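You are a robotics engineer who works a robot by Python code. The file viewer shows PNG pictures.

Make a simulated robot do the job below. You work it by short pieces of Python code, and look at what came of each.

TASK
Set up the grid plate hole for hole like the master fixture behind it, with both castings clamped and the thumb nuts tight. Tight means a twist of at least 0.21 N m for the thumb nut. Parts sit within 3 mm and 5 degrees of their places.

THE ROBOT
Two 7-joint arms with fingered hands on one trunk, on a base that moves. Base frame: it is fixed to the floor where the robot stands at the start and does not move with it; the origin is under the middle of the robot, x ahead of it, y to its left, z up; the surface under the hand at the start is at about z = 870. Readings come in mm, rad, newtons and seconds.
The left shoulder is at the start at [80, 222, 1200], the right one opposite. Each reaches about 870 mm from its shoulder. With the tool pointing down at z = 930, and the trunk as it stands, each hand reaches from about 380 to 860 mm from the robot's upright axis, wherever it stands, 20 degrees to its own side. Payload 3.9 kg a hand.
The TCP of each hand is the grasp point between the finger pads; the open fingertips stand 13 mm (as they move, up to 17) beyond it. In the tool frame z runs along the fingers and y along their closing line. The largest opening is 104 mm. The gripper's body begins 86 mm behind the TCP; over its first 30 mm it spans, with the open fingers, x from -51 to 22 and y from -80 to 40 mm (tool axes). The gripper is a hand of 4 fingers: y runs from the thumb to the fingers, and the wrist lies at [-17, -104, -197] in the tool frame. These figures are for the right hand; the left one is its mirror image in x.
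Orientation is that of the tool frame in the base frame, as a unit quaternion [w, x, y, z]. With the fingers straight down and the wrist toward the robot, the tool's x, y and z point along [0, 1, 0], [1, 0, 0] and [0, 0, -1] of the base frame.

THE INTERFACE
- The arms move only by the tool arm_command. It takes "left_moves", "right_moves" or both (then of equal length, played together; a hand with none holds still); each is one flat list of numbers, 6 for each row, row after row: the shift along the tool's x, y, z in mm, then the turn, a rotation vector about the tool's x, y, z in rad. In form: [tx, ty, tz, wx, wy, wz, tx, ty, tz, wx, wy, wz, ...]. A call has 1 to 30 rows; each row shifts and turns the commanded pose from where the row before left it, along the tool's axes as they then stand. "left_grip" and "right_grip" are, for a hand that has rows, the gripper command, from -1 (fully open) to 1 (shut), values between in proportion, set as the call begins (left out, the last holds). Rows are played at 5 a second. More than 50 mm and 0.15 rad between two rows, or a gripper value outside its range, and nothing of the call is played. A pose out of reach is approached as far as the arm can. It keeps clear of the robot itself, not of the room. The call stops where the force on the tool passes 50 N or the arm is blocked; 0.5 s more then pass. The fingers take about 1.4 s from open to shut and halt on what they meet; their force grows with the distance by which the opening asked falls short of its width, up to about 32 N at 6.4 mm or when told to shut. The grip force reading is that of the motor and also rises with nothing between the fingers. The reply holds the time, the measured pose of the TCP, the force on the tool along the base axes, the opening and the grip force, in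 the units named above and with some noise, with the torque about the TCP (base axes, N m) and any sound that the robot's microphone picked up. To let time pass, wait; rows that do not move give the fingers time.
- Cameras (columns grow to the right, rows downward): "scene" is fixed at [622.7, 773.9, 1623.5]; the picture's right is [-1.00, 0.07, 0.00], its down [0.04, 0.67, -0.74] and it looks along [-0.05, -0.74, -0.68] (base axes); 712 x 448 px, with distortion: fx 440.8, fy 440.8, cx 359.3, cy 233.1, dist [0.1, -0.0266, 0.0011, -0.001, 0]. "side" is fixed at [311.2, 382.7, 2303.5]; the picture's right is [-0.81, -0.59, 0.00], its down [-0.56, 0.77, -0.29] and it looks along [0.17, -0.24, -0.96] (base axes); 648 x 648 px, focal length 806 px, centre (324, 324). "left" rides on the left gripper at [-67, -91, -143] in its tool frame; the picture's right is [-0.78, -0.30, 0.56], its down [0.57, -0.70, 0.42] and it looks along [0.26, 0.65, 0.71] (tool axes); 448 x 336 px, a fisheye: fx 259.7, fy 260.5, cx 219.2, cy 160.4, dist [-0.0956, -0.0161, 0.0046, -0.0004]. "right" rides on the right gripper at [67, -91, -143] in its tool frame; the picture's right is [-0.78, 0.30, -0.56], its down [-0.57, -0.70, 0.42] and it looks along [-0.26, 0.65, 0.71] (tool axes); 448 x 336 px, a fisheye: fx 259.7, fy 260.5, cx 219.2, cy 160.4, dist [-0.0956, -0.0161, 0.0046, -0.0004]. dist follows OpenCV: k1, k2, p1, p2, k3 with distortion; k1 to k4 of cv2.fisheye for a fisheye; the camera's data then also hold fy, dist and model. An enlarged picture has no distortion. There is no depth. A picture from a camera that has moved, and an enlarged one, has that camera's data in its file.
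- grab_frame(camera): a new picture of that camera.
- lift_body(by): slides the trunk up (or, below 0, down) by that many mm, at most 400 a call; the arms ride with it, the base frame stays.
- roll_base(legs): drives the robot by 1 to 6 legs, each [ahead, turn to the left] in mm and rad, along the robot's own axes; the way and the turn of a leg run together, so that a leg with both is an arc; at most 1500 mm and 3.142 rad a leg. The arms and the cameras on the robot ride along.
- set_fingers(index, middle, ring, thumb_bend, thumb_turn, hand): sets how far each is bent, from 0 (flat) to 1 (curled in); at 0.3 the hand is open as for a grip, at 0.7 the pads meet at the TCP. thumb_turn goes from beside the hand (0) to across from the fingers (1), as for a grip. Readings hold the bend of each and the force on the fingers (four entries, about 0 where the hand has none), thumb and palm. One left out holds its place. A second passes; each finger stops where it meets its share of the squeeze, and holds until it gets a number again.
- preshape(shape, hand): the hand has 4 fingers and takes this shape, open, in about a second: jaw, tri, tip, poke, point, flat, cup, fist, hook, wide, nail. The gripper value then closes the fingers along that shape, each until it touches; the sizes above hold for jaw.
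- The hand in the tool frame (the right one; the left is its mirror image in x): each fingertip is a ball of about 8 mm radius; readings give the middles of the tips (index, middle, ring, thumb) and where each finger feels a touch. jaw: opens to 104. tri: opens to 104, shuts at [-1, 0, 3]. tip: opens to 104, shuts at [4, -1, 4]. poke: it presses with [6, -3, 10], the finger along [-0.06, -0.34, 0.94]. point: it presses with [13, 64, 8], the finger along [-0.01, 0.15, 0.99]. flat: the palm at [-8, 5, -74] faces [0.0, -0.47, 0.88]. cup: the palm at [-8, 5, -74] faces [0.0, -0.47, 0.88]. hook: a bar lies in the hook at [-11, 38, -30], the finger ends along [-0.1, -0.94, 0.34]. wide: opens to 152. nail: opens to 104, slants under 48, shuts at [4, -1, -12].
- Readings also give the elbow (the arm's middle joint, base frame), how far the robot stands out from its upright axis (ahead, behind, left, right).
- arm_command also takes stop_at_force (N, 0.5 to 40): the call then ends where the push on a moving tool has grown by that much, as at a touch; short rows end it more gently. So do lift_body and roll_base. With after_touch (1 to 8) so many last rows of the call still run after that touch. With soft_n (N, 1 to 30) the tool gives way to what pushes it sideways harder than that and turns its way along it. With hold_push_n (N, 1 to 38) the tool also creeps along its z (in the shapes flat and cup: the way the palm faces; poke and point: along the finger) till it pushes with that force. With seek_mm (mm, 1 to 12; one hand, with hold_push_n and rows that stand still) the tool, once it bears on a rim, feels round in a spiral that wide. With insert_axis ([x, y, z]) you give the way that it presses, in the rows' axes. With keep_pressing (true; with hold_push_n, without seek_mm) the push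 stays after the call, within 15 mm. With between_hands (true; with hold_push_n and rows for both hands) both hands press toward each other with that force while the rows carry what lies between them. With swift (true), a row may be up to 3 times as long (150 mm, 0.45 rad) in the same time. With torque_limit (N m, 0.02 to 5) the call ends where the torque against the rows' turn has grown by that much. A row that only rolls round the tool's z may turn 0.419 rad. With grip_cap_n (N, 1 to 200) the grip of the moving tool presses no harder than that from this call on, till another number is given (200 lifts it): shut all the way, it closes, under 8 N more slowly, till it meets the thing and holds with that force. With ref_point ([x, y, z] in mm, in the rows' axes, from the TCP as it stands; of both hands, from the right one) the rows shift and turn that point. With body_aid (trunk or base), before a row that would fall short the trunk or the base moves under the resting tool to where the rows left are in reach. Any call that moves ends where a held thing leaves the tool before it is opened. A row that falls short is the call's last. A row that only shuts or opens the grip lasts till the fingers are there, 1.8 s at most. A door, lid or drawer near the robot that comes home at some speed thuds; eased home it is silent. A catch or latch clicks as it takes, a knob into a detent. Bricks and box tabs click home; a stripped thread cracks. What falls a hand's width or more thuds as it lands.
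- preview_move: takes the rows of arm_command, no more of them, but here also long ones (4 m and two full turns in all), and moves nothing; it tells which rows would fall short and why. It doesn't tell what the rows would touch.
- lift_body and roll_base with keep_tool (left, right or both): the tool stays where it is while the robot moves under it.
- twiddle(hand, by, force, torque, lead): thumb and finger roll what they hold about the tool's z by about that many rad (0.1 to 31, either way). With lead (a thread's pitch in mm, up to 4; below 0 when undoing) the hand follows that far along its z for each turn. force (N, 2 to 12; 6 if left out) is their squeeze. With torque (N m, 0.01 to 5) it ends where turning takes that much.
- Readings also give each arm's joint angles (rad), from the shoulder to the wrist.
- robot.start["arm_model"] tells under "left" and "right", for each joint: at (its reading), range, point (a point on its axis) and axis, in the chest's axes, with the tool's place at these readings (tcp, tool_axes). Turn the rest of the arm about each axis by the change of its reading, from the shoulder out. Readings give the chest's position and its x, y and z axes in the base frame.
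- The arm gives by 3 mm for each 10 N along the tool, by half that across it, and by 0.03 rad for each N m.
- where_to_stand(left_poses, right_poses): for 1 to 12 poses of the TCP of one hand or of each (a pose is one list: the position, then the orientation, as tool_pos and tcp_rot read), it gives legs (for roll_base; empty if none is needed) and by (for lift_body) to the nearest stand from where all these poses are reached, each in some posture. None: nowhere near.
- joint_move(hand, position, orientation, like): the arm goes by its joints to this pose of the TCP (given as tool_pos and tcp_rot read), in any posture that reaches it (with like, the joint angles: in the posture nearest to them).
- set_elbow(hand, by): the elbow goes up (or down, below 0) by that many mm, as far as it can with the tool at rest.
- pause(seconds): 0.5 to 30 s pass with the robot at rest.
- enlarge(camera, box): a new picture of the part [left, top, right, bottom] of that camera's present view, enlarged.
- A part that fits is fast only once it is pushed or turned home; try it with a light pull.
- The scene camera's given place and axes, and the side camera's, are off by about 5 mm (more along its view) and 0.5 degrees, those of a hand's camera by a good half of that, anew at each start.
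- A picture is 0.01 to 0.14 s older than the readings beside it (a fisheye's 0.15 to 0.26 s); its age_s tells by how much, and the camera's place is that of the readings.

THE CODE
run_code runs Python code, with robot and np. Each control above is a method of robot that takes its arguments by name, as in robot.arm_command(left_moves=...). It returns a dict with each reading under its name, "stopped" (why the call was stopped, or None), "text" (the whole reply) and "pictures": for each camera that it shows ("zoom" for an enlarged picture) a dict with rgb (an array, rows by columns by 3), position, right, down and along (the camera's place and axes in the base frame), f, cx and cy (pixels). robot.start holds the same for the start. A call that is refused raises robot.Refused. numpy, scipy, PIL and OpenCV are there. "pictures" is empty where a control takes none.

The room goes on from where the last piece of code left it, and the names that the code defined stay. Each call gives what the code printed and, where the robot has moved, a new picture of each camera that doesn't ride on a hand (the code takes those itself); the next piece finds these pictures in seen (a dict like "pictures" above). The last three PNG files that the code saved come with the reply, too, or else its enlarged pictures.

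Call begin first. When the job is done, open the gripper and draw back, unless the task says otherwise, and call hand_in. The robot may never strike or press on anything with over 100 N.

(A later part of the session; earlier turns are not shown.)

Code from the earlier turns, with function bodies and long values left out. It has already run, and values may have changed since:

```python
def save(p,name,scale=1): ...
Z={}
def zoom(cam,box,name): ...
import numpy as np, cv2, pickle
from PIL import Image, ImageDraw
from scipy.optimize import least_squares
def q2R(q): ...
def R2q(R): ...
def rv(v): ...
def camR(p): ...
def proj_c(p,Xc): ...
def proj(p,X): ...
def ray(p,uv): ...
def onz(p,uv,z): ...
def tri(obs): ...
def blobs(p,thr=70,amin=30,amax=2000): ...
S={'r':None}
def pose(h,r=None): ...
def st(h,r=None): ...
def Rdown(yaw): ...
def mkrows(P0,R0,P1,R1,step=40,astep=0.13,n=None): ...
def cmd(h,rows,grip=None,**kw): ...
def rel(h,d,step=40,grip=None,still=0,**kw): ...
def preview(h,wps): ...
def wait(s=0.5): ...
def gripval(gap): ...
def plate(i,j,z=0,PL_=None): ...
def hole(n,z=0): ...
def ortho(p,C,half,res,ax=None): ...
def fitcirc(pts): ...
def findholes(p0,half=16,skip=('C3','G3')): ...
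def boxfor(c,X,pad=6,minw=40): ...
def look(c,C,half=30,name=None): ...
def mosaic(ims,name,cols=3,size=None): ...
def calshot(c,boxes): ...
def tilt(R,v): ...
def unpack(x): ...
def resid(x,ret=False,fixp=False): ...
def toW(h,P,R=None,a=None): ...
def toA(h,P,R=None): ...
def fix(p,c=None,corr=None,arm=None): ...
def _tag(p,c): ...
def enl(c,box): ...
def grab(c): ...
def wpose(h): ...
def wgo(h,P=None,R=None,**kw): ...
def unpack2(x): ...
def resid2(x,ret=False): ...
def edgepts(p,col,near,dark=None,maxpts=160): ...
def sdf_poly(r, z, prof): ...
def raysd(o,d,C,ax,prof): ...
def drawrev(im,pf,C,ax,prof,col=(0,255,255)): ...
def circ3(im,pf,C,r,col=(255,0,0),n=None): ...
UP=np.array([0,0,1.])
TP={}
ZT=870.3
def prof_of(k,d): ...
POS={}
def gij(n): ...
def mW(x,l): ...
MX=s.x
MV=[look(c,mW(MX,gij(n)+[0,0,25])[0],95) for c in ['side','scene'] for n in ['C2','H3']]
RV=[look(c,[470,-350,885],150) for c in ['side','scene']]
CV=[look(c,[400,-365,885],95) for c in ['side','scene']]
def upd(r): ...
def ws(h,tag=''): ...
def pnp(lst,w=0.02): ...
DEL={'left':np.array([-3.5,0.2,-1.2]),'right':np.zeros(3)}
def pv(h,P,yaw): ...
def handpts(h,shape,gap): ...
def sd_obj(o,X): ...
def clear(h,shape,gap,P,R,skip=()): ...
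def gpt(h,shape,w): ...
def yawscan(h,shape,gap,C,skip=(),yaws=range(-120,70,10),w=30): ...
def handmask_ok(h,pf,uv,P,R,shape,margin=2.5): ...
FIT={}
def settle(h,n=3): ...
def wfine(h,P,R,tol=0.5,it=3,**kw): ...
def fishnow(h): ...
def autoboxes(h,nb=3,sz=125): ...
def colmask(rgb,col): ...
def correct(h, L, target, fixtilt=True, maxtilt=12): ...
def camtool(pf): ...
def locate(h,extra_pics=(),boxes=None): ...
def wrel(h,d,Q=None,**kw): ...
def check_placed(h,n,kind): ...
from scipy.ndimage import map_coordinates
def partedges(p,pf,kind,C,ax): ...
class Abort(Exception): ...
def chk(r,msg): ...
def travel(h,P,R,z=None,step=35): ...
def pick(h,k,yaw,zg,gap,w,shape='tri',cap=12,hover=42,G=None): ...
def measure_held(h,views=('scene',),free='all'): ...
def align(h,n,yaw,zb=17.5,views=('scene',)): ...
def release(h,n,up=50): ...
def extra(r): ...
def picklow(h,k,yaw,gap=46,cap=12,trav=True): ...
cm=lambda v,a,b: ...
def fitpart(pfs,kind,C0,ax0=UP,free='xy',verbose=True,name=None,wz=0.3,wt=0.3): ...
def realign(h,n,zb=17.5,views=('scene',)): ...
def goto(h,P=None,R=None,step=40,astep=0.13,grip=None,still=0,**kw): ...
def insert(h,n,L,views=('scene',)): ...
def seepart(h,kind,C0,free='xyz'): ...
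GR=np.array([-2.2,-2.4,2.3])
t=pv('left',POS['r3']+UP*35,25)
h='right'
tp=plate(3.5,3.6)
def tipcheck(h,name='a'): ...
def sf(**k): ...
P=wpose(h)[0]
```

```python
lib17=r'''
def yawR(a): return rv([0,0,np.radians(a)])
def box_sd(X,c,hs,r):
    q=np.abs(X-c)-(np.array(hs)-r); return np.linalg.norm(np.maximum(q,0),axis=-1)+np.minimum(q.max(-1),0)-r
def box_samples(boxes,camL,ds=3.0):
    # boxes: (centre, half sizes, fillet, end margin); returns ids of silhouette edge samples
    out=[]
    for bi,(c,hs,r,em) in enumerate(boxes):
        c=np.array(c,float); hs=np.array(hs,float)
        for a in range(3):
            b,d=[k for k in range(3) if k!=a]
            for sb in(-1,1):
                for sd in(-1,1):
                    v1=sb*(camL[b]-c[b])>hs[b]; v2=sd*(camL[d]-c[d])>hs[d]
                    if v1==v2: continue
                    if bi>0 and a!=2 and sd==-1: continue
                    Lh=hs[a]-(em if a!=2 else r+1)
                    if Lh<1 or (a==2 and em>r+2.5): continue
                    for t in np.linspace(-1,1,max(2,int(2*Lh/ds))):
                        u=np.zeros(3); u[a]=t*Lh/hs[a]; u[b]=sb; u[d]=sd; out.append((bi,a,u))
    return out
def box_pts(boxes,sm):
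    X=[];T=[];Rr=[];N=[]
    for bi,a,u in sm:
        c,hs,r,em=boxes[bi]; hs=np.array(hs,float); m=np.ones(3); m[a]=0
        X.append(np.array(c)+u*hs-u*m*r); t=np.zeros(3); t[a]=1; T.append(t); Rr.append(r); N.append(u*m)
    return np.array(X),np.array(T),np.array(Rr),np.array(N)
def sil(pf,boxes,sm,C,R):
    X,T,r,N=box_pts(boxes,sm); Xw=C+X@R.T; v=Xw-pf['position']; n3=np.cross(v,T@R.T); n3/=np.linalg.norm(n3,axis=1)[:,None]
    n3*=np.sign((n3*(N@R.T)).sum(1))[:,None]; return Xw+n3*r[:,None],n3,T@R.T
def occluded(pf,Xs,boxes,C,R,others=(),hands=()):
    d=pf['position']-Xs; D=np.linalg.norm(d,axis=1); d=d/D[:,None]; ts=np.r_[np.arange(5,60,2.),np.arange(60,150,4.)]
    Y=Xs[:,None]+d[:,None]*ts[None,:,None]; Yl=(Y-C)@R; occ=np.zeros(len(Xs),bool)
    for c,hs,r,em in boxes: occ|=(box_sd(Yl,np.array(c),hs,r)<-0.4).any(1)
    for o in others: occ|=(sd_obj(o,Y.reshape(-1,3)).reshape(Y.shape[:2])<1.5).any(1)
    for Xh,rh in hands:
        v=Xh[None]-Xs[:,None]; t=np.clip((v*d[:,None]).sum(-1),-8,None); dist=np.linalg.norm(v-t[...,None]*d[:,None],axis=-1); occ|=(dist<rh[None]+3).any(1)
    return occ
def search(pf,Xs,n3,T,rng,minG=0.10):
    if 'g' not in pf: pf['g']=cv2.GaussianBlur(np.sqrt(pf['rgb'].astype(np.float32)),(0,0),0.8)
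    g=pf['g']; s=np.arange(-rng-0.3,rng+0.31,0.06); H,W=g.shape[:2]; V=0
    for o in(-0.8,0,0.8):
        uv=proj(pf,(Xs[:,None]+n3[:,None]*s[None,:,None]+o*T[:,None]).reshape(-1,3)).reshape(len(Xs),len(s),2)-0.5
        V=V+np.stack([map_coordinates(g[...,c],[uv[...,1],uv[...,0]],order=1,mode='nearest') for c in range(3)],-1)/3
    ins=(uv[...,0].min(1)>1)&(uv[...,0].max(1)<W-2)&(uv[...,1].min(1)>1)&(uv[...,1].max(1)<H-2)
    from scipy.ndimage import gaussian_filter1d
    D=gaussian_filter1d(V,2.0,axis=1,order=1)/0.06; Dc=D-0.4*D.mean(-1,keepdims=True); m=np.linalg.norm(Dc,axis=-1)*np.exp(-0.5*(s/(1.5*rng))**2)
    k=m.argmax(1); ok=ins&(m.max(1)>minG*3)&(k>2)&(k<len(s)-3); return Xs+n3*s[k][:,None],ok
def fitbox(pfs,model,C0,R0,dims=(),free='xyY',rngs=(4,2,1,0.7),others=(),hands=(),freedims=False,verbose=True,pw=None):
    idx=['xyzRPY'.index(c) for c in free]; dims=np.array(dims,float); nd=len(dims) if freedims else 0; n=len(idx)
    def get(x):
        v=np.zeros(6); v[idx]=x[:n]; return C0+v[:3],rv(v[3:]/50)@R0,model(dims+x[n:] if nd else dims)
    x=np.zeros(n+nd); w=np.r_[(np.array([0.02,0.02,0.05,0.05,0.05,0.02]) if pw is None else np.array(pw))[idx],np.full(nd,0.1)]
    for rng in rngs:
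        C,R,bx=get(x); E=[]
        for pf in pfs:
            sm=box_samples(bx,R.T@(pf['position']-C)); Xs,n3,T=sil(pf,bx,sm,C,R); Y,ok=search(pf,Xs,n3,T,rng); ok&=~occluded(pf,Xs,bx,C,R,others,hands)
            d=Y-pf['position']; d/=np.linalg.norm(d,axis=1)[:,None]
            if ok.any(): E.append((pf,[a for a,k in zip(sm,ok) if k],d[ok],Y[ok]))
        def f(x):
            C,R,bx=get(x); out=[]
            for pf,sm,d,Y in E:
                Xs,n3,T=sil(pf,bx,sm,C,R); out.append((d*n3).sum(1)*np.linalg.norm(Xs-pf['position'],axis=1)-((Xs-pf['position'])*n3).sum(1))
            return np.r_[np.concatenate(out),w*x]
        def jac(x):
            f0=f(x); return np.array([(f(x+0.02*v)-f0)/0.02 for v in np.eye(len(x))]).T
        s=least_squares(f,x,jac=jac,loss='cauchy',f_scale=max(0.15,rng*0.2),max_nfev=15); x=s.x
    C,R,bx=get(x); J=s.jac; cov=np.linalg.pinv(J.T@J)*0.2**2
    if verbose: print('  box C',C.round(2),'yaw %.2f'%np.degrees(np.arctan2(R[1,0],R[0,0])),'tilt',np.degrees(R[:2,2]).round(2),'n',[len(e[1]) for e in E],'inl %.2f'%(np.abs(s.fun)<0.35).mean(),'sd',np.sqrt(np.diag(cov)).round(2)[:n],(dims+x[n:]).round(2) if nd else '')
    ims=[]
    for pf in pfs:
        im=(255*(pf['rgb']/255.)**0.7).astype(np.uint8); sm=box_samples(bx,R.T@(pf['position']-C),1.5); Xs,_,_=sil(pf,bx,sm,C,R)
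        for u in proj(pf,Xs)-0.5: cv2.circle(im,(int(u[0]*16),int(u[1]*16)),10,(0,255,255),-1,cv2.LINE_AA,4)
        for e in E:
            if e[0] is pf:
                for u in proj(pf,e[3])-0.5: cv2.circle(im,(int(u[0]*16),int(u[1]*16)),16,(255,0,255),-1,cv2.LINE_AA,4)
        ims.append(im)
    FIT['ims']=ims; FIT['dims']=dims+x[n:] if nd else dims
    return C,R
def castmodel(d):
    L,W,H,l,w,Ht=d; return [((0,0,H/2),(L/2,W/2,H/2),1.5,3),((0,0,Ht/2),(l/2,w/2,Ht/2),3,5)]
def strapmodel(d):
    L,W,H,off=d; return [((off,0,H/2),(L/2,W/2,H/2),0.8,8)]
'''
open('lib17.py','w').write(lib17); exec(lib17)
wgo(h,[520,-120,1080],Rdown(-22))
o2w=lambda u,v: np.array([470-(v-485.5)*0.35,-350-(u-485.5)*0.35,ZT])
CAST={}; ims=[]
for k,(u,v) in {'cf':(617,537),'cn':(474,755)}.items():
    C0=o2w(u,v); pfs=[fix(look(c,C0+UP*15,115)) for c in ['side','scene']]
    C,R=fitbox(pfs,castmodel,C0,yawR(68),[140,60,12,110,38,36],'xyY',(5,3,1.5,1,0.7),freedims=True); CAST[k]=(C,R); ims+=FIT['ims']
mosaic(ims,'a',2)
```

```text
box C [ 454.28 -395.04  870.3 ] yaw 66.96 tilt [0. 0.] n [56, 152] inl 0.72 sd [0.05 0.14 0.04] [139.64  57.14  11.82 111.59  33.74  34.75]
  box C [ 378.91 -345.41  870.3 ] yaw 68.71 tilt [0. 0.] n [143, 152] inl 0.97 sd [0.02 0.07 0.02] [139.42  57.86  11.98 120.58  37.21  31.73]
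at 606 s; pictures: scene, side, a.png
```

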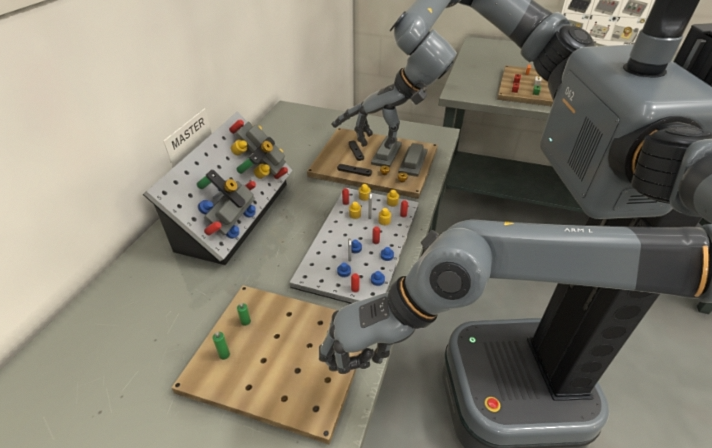

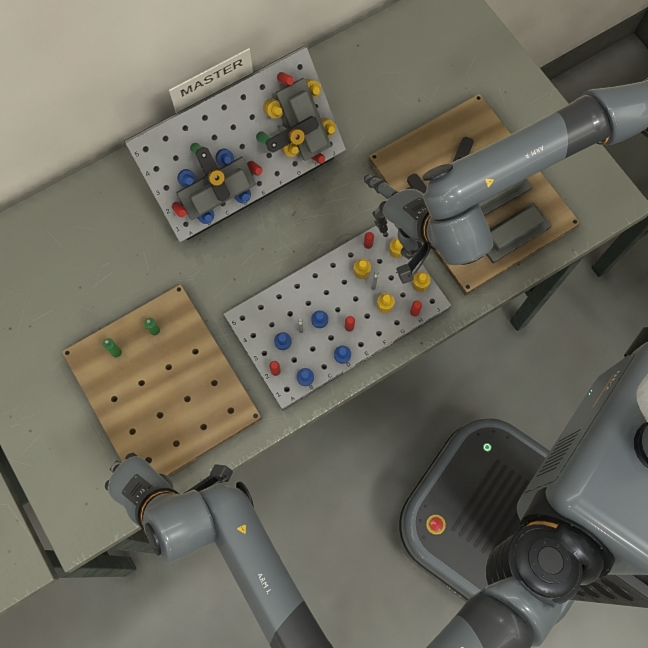

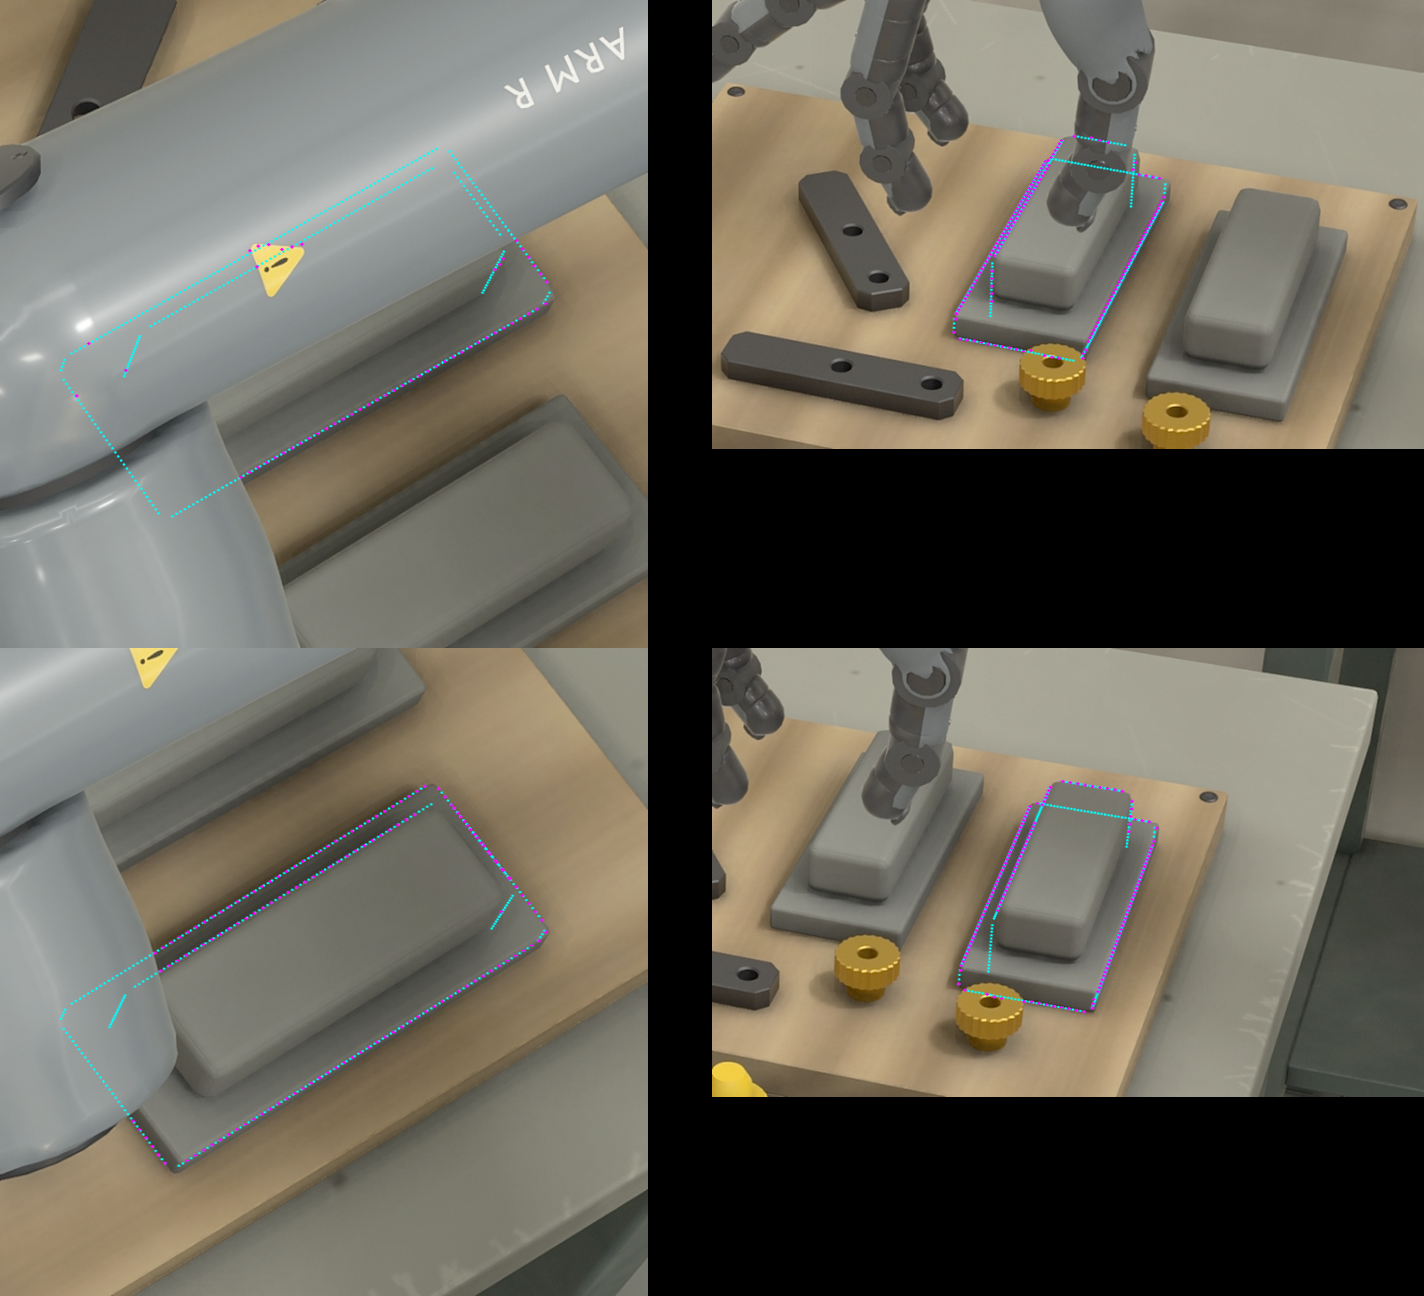

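```python
pfs=[fix(p) for p in RV]; ims=[]
for k in CAST:
    C,R=fitbox(pfs+[fix(p) for p in CV],lambda d:castmodel(np.r_[d,36]),*CAST[k],[139.5,58,12,110,36],'xyY',(3,1.5,1,0.7),freedims=True); CAST[k]=(C,R)
ims+=FIT['ims'][2:]
STRAP={}
pfs=[fix(look('side',[560,-350,875],120)),fix(look('scene',[560,-350,875],110)),fix(RV[0]),fix(RV[1]),fix(dict(Z['tr_scene'],cam='scene'))]
for k,(m,e) in {'s1':((383,229),(338,335)),'s2':((688,261),(575,288))}.items():
    a=onz(fix(RV[0]),proj(fix(RV[0]),o2w(*m)),ZT+10)[0]; b=onz(fix(RV[0]),proj(fix(RV[0]),o2w(*e)),ZT+10)[0]; yw=np.degrees(np.arctan2(*(a-b)[[1,0]])); print(k,a,b,np.linalg.norm(a-b),yw)
    C,R=fitbox(pfs[2:],strapmodel,np.r_[a[:2],ZT],yawR(yw),[106,24,10,0],'xyY',(2,1.5,1,0.7),freedims=True,pw=[1,1,1,1,1,0.1]); STRAP[k]=(C,R)
ims+=FIT['ims'][:2]
mosaic(ims,'a',2)
a=fix(RV[0]); b=fix(CV[1])
for nm,u,v in [('n1',(346,477),(371/2,687/2)),('n2',(234,612),(670/2,806/2))]:
    X,e=tri([(a,proj(a,o2w(*u))[0]),(b,v)]); print(nm,X,e); TP[nm]=X
b=fix(dict(Z['tr_scene'],cam='scene'))
for u,v in [((383,229),(268,265.5)),((338,335),(331,278)),((688,261),(276,170)),((575,288),(294,203))]: print(tri([(a,proj(a,o2w(*u))[0]),(b,v)]))
```

```text
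box C [ 454.21 -395.12  870.3 ] yaw 66.98 tilt [0. 0.] n [174, 148, 100, 151] inl 0.75 sd [0.02 0.05 0.02] [139.69  56.99  11.76 116.03  33.47]
  box C [ 378.89 -345.48  870.3 ] yaw 68.77 tilt [0. 0.] n [152, 159, 171, 159] inl 0.92 sd [0.02 0.05 0.02] [139.71  57.86  11.76 106.92  34.76]
s1 [ 558.04  -309.279  880.3  ] [ 521.199 -293.639  880.3  ] 40.02375662377414 -23.002596593357822
  box C [ 558.01 -309.49  870.3 ] yaw -22.44 tilt [0. 0.] n [55, 62, 62] inl 1.00 sd [0.21 0.1  0.06] [103.9   23.74   9.91   0.19]
s2 [ 546.918 -415.285  880.3  ] [ 537.534 -376.01   880.3  ] 40.37982415914742 -76.56181184164933
  box C [ 546.7  -415.31  870.3 ] yaw -76.90 tilt [0. 0.] n [59, 62, 62] inl 1.00 sd [0.05 0.21 0.03] [103.98  23.93   9.75   0.61]
n1 [ 470.795 -291.55   890.649] [0.12524067012518914, 0.12524067012504747]
n2 [ 424.133 -252.795  890.832] [0.054863262202459254, 0.05486326220237626]
(array([ 558.036, -309.159,  880.584]), [0.04690245320561767, 0.046902453205407084])
(array([ 521.329, -293.528,  880.698]), [0.196171834677924, 0.19617183467786206])
(array([ 546.701, -415.002,  880.695]), [0.15580554498060992, 0.1558055449805833])
(array([ 537.645, -375.833,  880.777]), [0.19282590583040976, 0.1928259058303485])
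at 606 s; pictures: a.png
```

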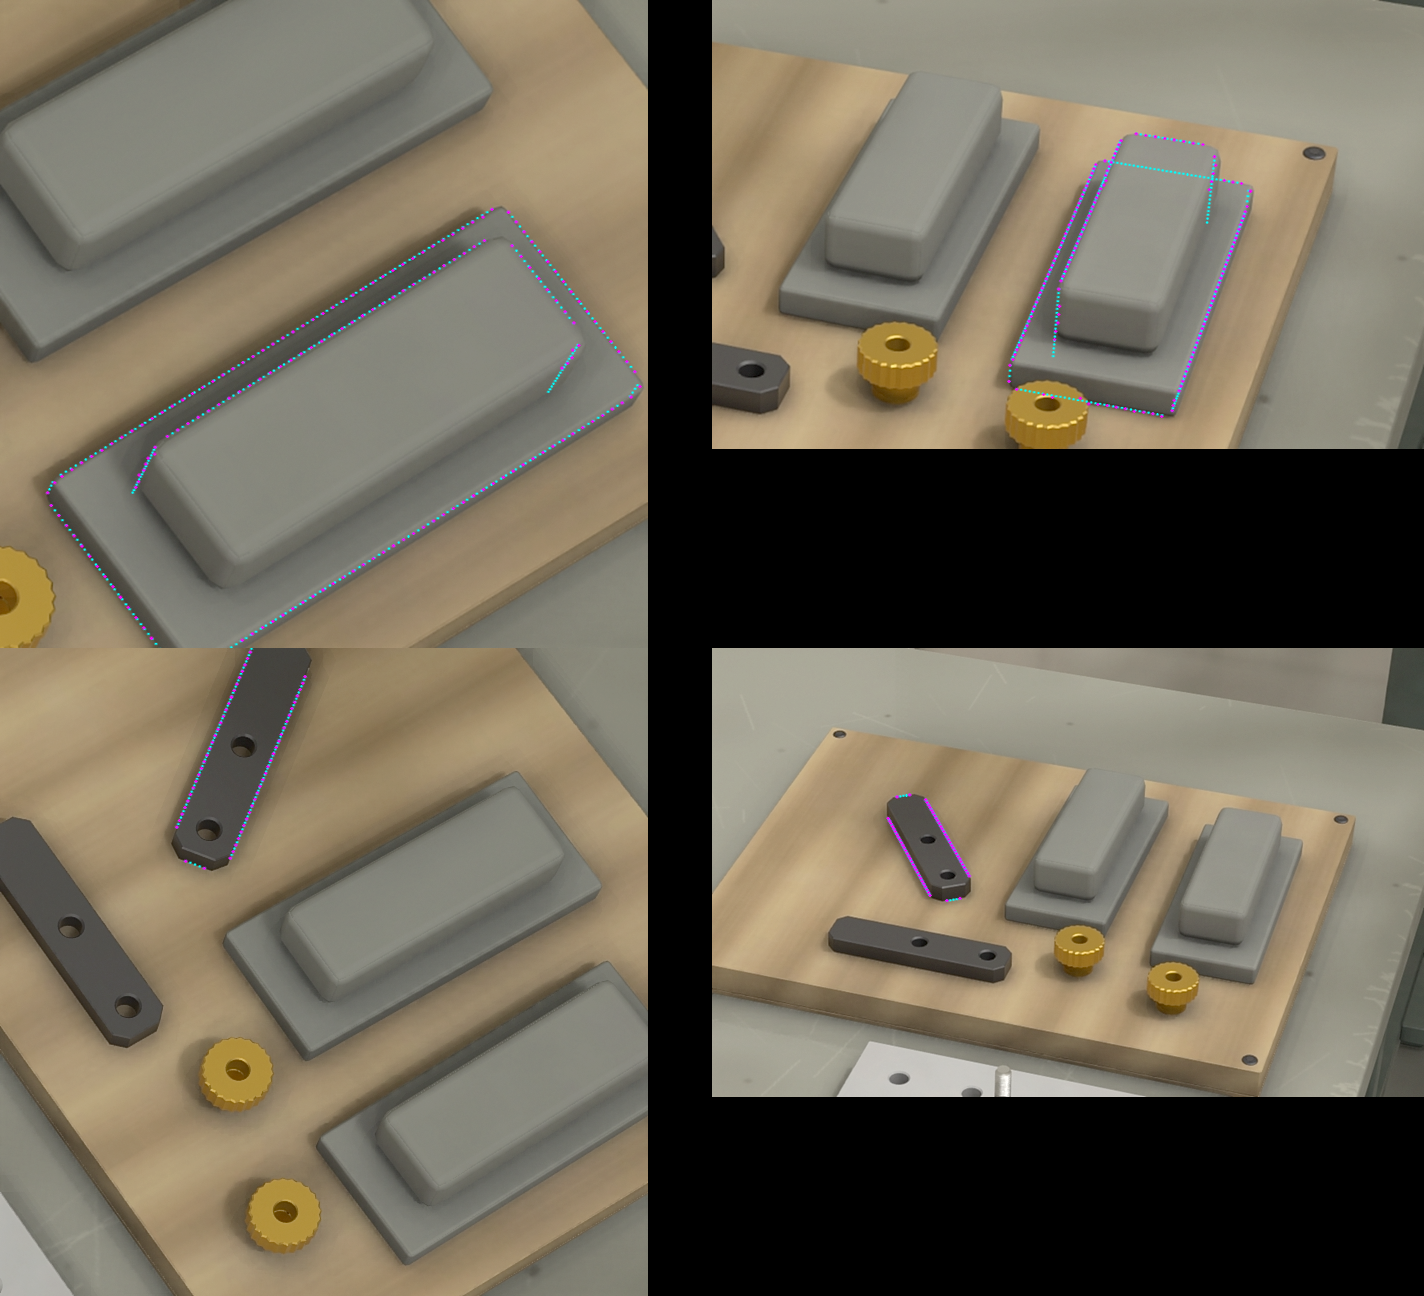

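```python
def orthoR(pf,C,R,hx,hy,res=0.2):
    u=np.arange(-hx,hx+1e-6,res); v=np.arange(hy,-hy-1e-6,-res); X=C+u[None,:,None]*R[:,0]+v[:,None,None]*R[:,1]
    uv=proj(pf,X.reshape(-1,3)).reshape(len(v),len(u),2).astype(np.float32)-0.5
    return cv2.remap(pf['rgb'],uv[...,0],uv[...,1],cv2.INTER_CUBIC)
def rect(im,l,w,res=0.2,col=(0,255,255)):
    H,W=im.shape[:2]; cv2.rectangle(im,(int(W/2-l/2/res),int(H/2-w/2/res)),(int(W/2+l/2/res),int(H/2+w/2/res)),col,1); return im
ims=[]; RM=rv(MX[3:]); ms=fix(dict(Z['m_side'],cam='side'))
for pf,C,R in [(fix(RV[0]),*CAST['cf']),(fix(RV[0]),*CAST['cn']),(fix(MV[0]),mW(MX,gij('C2')+[0,0,12])[0],RM),(fix(MV[1]),mW(MX,gij('H3')+[0,0,26])[0],RM@yawR(90))]:
    ims.append(rect(orthoR(pf,C+R[:,2]*11,R,85,38),139.6,58)); ims.append(rect(orthoR(pf,C+R[:,2]*34,R,85,38),108,35))
mosaic([(255*(i/255.)**0.8).astype(np.uint8) for i in ims],'a',2)
```

```text
at 606 s; pictures: a.png
```

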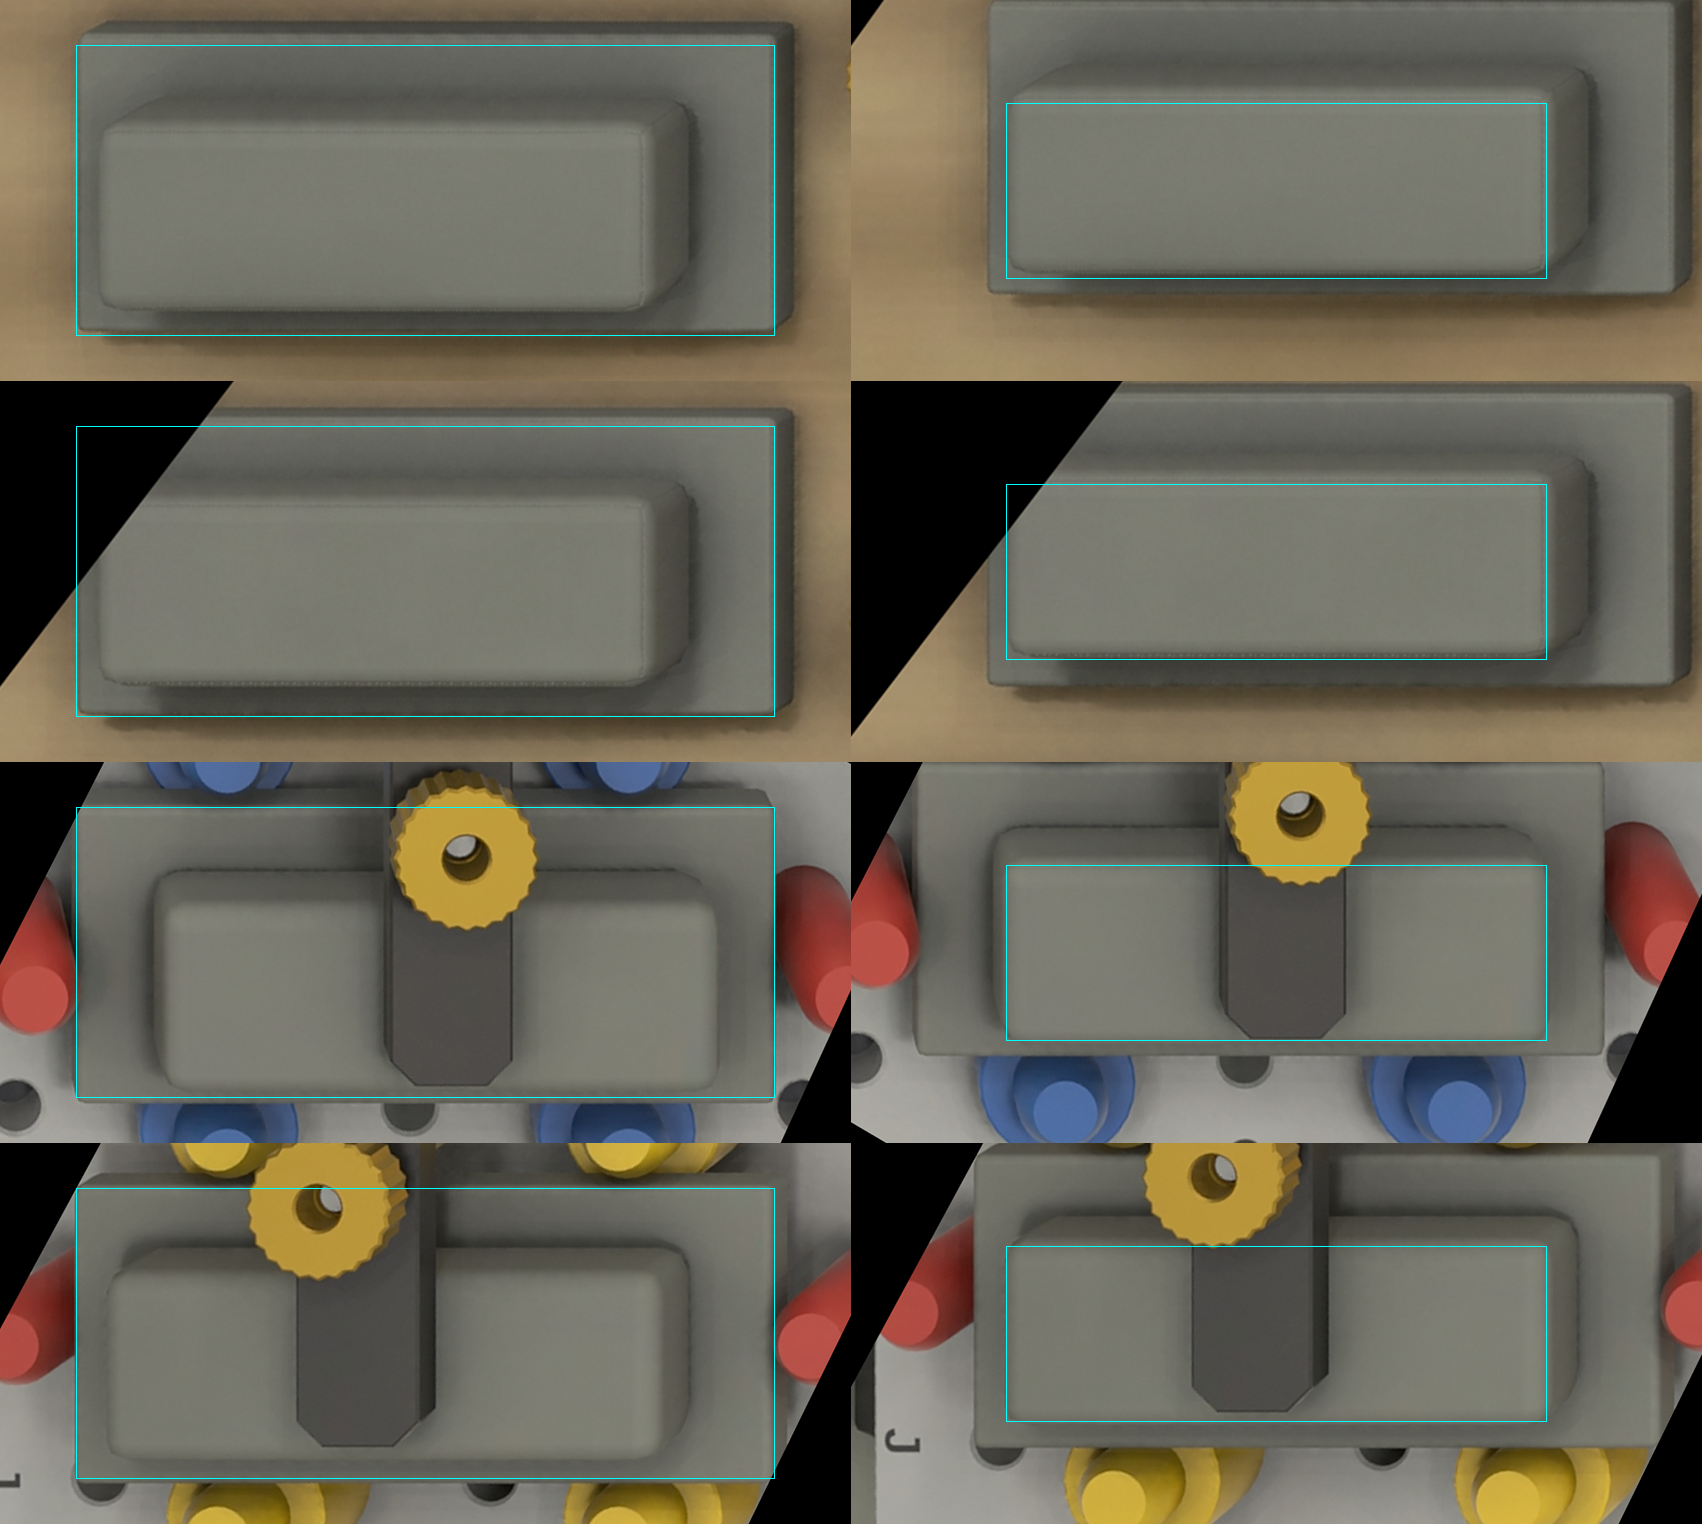

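```python
CD=[140,60,12,110,38,36]
for k in CAST:
    C,R=CAST[k]; CAST[k]=fitbox([fix(p) for p in RV+CV],castmodel,C+R[:,1]*0.8,R,CD,'xyY',(1.2,0.8,0.6))
lib18=r'''
def handW(h,P,R,shape='jaw',gap=38):
    X,r=handpts(h,shape,gap); s=-1 if h=='left' else 1
    X=np.r_[X,[[6*s,-40,-62],[8*s,-40,-80],[10*s,-35,-100]]]; r=np.r_[r,17,22,26]; return P+X@R.T,r
def sf(h,**k):
    r=upd(robot.set_fingers(hand=h,**k)); print('  sf',k,r[h+'_bend'],r[h+'_fingertips'],'ff',r[h+'_finger forces'],'F',r[h+'_wrist_force'],r[h+'_moment']); return r
def multi(h,pts,half): return [look(h,x,half) for x in pts]
'''
open('lib18.py','w').write(lib18); exec(lib18)
sf(h,index=0.49,ring=0.5,thumb_bend=0.5)
k='cf'; C,Rc=CAST[k]; yw=np.degrees(np.arctan2(Rc[1,0],Rc[0,0]))-90; R=Rdown(yw); GC=np.array([-9.0,0.6,2.5]); Pg=C+UP*25-R@GC
print(Pg,yw,pv(h,Pg,yw))
travel(h,Pg,R,z=1040); chk(wgo(h,Pg+UP*35,R,step=15,still=3),'hover'); ws(h); print(S['r']['right_elbow'])
def seecast(h,C,Rc,free='xyzY',rngs=(4,2,1,0.7),gap=52,others=()):
    pfs=[fix(p) for p in multi(h,[C+Rc@[35,0,15],C+Rc@[-10,0,15]],62)]; P,R=camtool(pfs[0])
    C,Rc=fitbox(pfs,castmodel,C,Rc,CD,free,rngs,hands=[handW(h,P,R,'jaw',gap)],pw=[0.02,0.02,0.5,0.1,0.1,0.02],others=others); return C,Rc,P,R
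C2,Rc2,P,Rn=seecast(h,C,Rc); print(C2-C); mosaic(FIT['ims']+[grab(h)],'a',3,550)
```

```text
box C [ 453.21 -394.38  870.3 ] yaw 66.90 tilt [0. 0.] n [172, 153, 103, 159] inl 0.71 sd [0.03 0.04 0.03] 
  box C [ 377.95 -344.94  870.3 ] yaw 68.90 tilt [0. 0.] n [149, 163, 162, 164] inl 0.71 sd [0.03 0.05 0.03] 
  sf {'index': 0.49, 'ring': 0.5, 'thumb_bend': 0.5} [0.49, 0.0, 0.5, 0.57, 1.0] [[9.8, 35.3, 3.5], [-10.8, 105.7, -18.7], [-32.4, 34.1, 0.5], [-0.1, -35.0, 3.7]] ff [0.1, 0.0, 0.1, 0.0, 0.0, 0.0] F [-0.3, -0.1, 1.5] [0.0, -0.01, 0.0]
[ 456.188 -385.867  897.8  ] -23.102016134380065 every row is in reach
 r t 612.0 W [ 455.1 -385.1  933.9] yaw -23.3 z [-0.    -0.001] F [-0.02, -0.15, 0.08] M [0.01, -0.03, -0.03] gap 54.9 ff [0.1, 0.0, 0.1, 0.1, 0.0, 0.0] I [ 9.8 35.3  3.5] T [ -0.1 -35.    3.7]
[87.6, -496.6, 1295.4]
  box C [ 459.13 -398.17  855.57] yaw 67.01 tilt [0. 0.] n [96, 80] inl 0.91 sd [0.06 0.05 0.16 0.03] 
[  5.924  -3.792 -14.725]
at 612 s; pictures: scene, side
```

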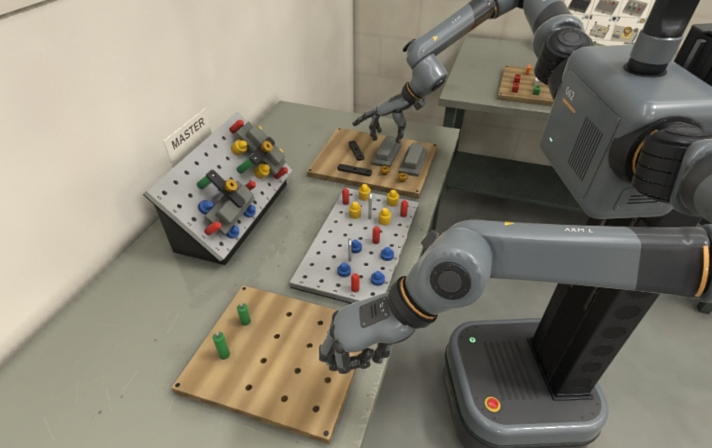

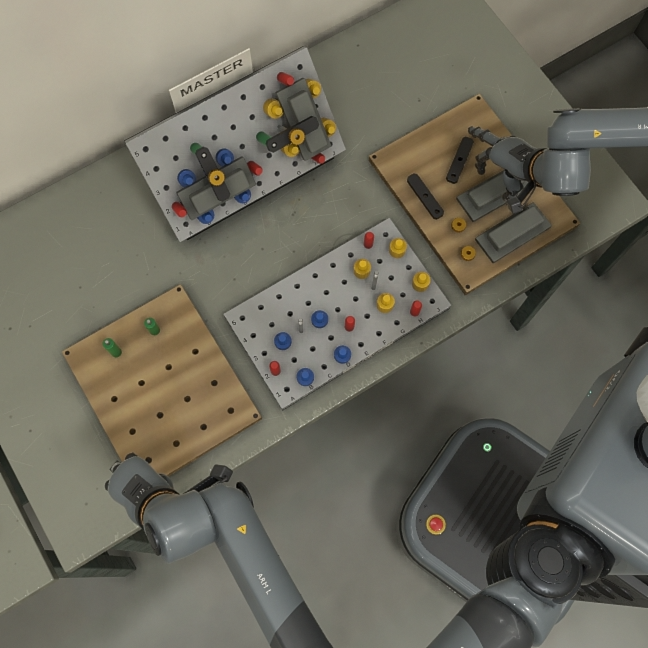

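```python
I0=FIT['ims']; C2,Rc2,P,Rn=seecast(h,C,Rc,'xyY'); print(C2-C)
mosaic(I0+FIT['ims'],'a',2,620)
```

```text
box C [ 455.13 -395.6   870.3 ] yaw 67.01 tilt [0. 0.] n [86, 73] inl 0.84 sd [0.03 0.04 0.03] 
[ 1.925 -1.223  0.   ]
at 612 s; pictures: a.png
```

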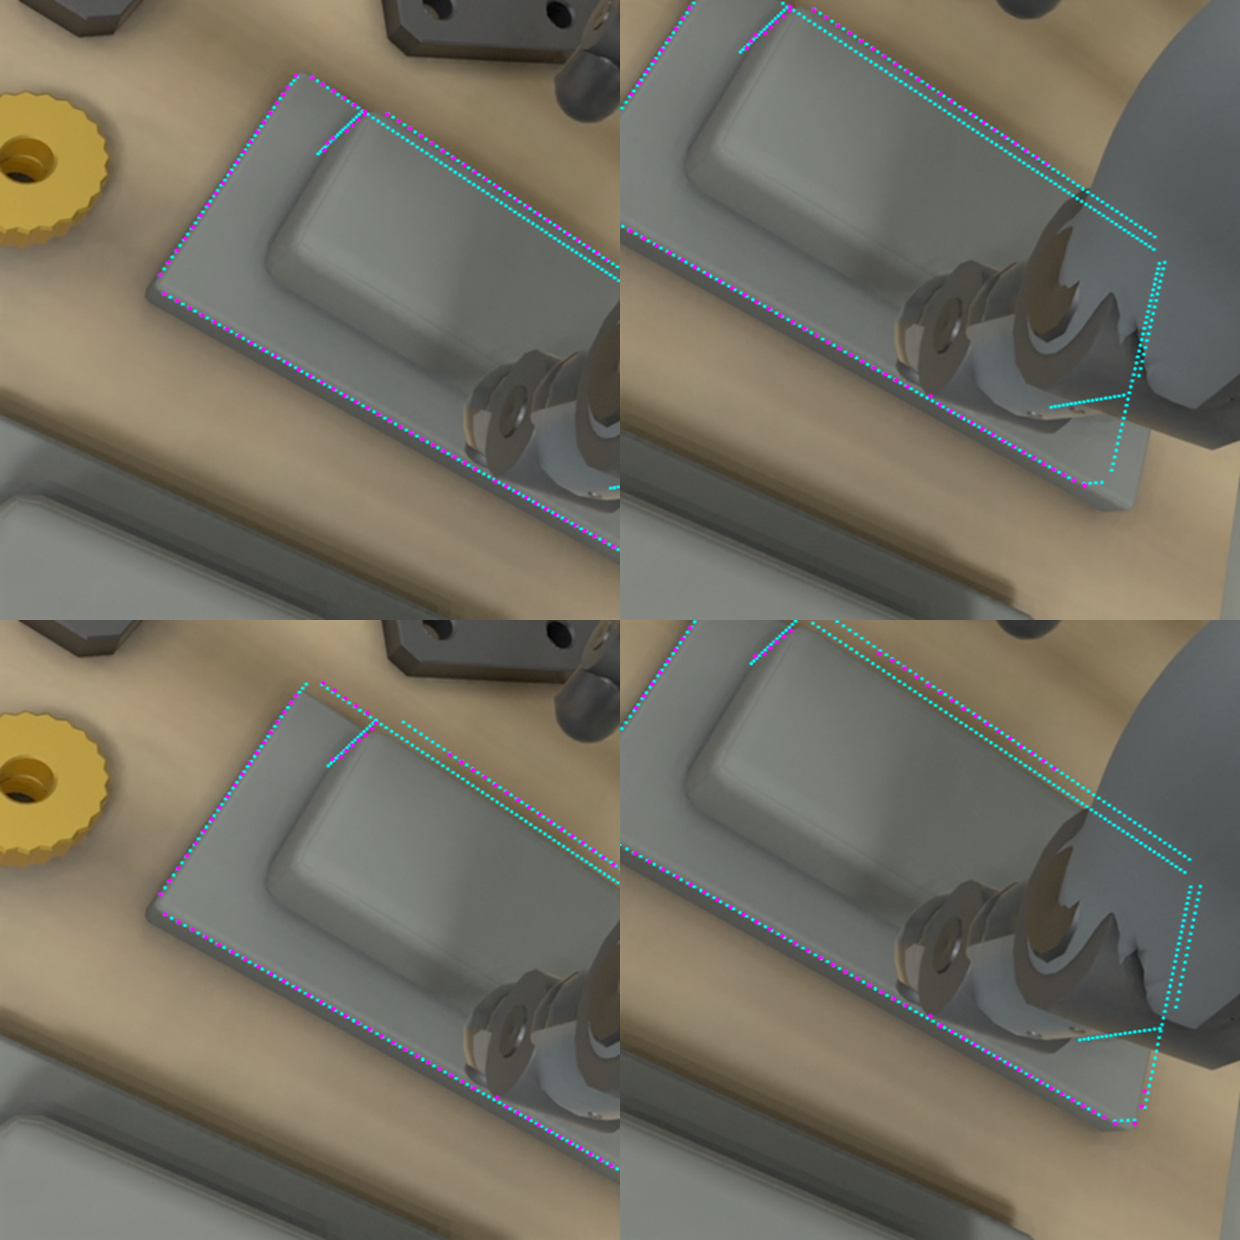

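```python
src=open('lib17.py').read()
src=src.replace("""                    if v1==v2: continue
""","""                    if not v1 and not v2: continue
                    if v1 and v2 and bi>0: continue
""").replace("out.append((bi,a,u))","out.append((bi,a,u,bool(v1 and v2)))").replace("for bi,a,u in sm:","for bi,a,u,cr in sm:")
src=src.replace("""n3*=np.sign((n3*(N@R.T)).sum(1))[:,None]; return Xw+n3*r[:,None],n3,T@R.T""",
"""n3*=np.where((n3*(N@R.T)).sum(1)>=0,1,-1)[:,None]; cr=np.array([q[3] for q in sm])
    return Xw+np.where(cr[:,None],N@R.T/np.sqrt(2),n3)*r[:,None],n3,T@R.T""")
src=src.replace("def search(pf,Xs,n3,T,rng,minG=0.10):","def search(pf,Xs,n3,T,rng,minG=0.10,prof=False):").replace("m=np.linalg.norm(Dc,axis=-1)*np.exp","m0=np.linalg.norm(Dc,axis=-1)\n    if prof: return s,m0,ins\n    m=m0*np.exp")
src=src.replace("""    for rng in rngs:
""","""    if coarse:
        from scipy.ndimage import gaussian_filter1d
        bx=model(dims); PR=[]
        for pf in pfs:
            sm=box_samples(bx,R0.T@(pf['position']-C0)); Xs,n3,T=sil(pf,bx,sm,C0,R0); s,m,ok=search(pf,Xs,n3,T,coarse*1.8,prof=True); ok&=~occluded(pf,Xs,bx,C0,R0,others,hands)
            PR.append((n3[ok],Xs[ok]-C0,gaussian_filter1d(np.minimum(m[ok],1.5),4,axis=1)))
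        N3=np.concatenate([p[0] for p in PR]); XX=np.concatenate([p[1] for p in PR]); M=np.concatenate([p[2] for p in PR]); Jf=np.c_[N3,np.cross(XX,N3)/50]
        ax_=[np.arange(-coarse,coarse+.01,0.5)]*2+[np.arange(-3,3.1,1.) if 2 in idx else [0]]+[[0],[0]]+[np.arange(-2,2.1,0.5) if 5 in idx else [0]]
        Gd=np.stack(np.meshgrid(*ax_,indexing='ij'),-1).reshape(-1,6); kk=np.clip(np.round((Gd@Jf.T-s[0])/0.06).astype(int),0,len(s)-1)
        sc=M[np.arange(len(M))[None],kk].mean(1)-0.002*Gd[:,2]**2; x[:n]=Gd[sc.argmax()][idx]
    for rng in rngs:
""").replace("verbose=True,pw=None):","verbose=True,pw=None,coarse=0):").replace("rngs=(4,2,1,0.7)","rngs=(1.0,0.7,0.6)")
open('lib17.py','w').write(src); exec(src)
def seecast(h,C,Rc,free='xyzY',coarse=5,gap=52,others=()):
    pfs=[fix(p) for p in multi(h,[C+Rc@[35,0,15],C+Rc@[-15,0,15]],62)]; P,R=camtool(pfs[0])
    C,Rc=fitbox(pfs,castmodel,C,Rc,CD,free,hands=[handW(h,P,R,'jaw',gap)],pw=[0.02,0.02,0.5,0.1,0.1,0.02],others=others,coarse=coarse); return C,Rc,P,R
for k in CAST: CAST[k]=fitbox([fix(p) for p in RV+CV],castmodel,*CAST[k],CD,'xyY',coarse=3,freedims=True)
k='cf'; C,Rc=CAST[k]
C2,Rc2,P,Rn=seecast(h,C,Rc); print(C2-C); mosaic(FIT['ims'],'a',2,620)
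```

```text
box C [ 453.07 -395.06  870.3 ] yaw 66.96 tilt [0. 0.] n [245, 216, 158, 220] inl 0.95 sd [0.02 0.05 0.02] [140.47  60.29  10.21 108.46  37.24  33.66]
  box C [ 377.97 -345.46  870.3 ] yaw 68.80 tilt [0. 0.] n [208, 226, 228, 225] inl 0.95 sd [0.02 0.04 0.02] [140.43  60.22  10.41 107.11  36.78  35.55]
  box C [ 453.02 -393.86  867.16] yaw 67.04 tilt [0. 0.] n [152, 110] inl 0.62 sd [0.06 0.05 0.16 0.04] 
[-0.051  1.197 -3.136]
at 612 s; pictures: a.png
```

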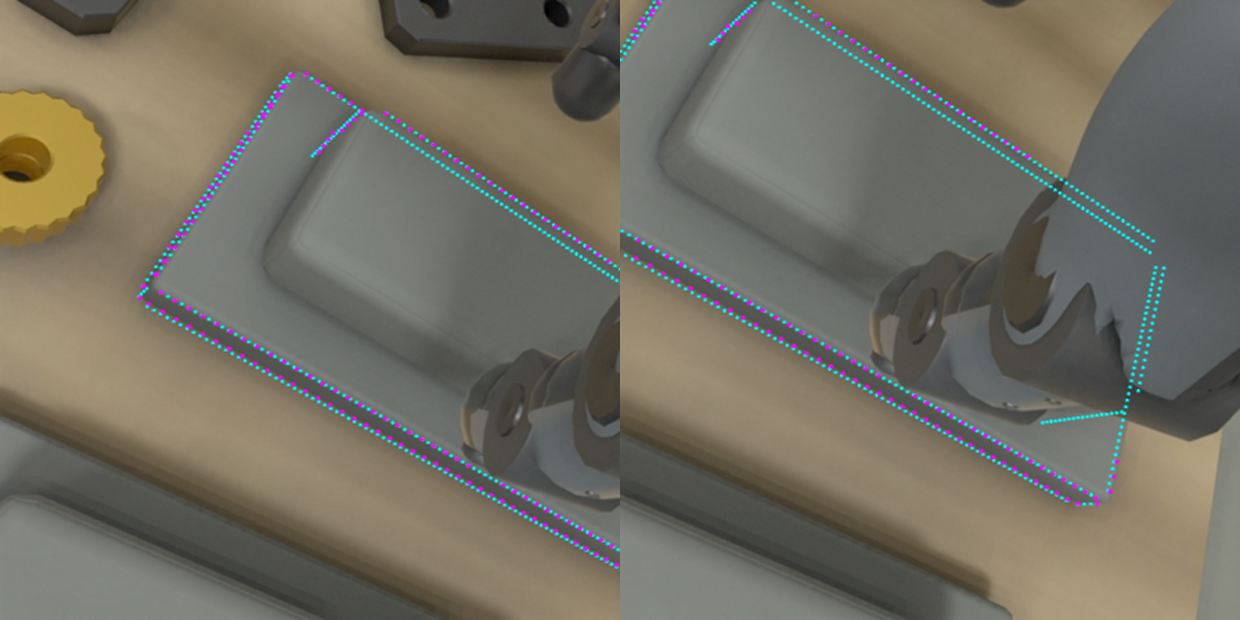

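```python
CD=[140.3,60.2,10.3,107,36.7,35.7]
for k in CAST: CAST[k]=fitbox([fix(p) for p in RV+CV],castmodel,*CAST[k],CD,'xyY')
k='cf'; C,Rc=CAST[k]
C2,Rc2,P,Rn=seecast(h,C,Rc); print(C2-C)
def castcorr(C2,Rc2,P,Rn,zg=24):
    yw=np.degrees(np.arctan2(Rc2[1,0],Rc2[0,0]))-90; dy=(yw-np.degrees(np.arctan2(Rn[1,1],Rn[0,1]))+90)%180-90
    Q=yawR(dy); d=C2+UP*zg-(P+Q@Rn@GC); print('  d',d,'dyaw %.2f'%dy); return d,Q
d,Q=castcorr(C2,Rc2,P,Rn)
wrel(h,[d[0],d[1],0],Q,step=5,still=1); chk(wrel(h,[0,0,d[2]+2],step=5,stop_at_force=4),'desc'); settle(h); ws(h)
C2,Rc2,P,Rn=seecast(h,C2,Rc2); d,Q=castcorr(C2,Rc2,P,Rn)
mosaic(FIT['ims']+[look('scene',C+UP*30,90)],'a',3,390)
```

```text
box C [ 453.02 -394.98  870.3 ] yaw 66.95 tilt [0. 0.] n [246, 221, 160, 224] inl 0.88 sd [0.02 0.03 0.02] 
  box C [ 377.98 -345.45  870.3 ] yaw 68.80 tilt [0. 0.] n [208, 226, 228, 226] inl 0.94 sd [0.02 0.03 0.02] 
  box C [ 453.44 -394.18  867.68] yaw 67.00 tilt [0. 0.] n [151, 108] inl 0.90 sd [0.06 0.05 0.16 0.03] 
[ 0.425  0.797 -2.616]
  d [  1.406  -0.191 -39.669] dyaw 0.26
 r t 615.2 W [ 458.2 -386.7  897.4] yaw -22.8 z [-0.001 -0.004] F [0.03, -0.03, -0.34] M [0.0, 0.0, -0.02] gap 54.9 ff [0.0, 0.0, 0.1, 0.0, 0.0, 0.0] I [ 9.8 35.3  3.5] T [ -0.1 -35.    3.7]
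  box C [ 453.65 -392.71  869.09] yaw 66.89 tilt [0. 0.] n [117, 63] inl 0.90 sd [0.07 0.05 0.15 0.03] 
  d [-1.314  1.488 -2.709] dyaw -0.29
at 615 s; pictures: scene, side, a.png
```

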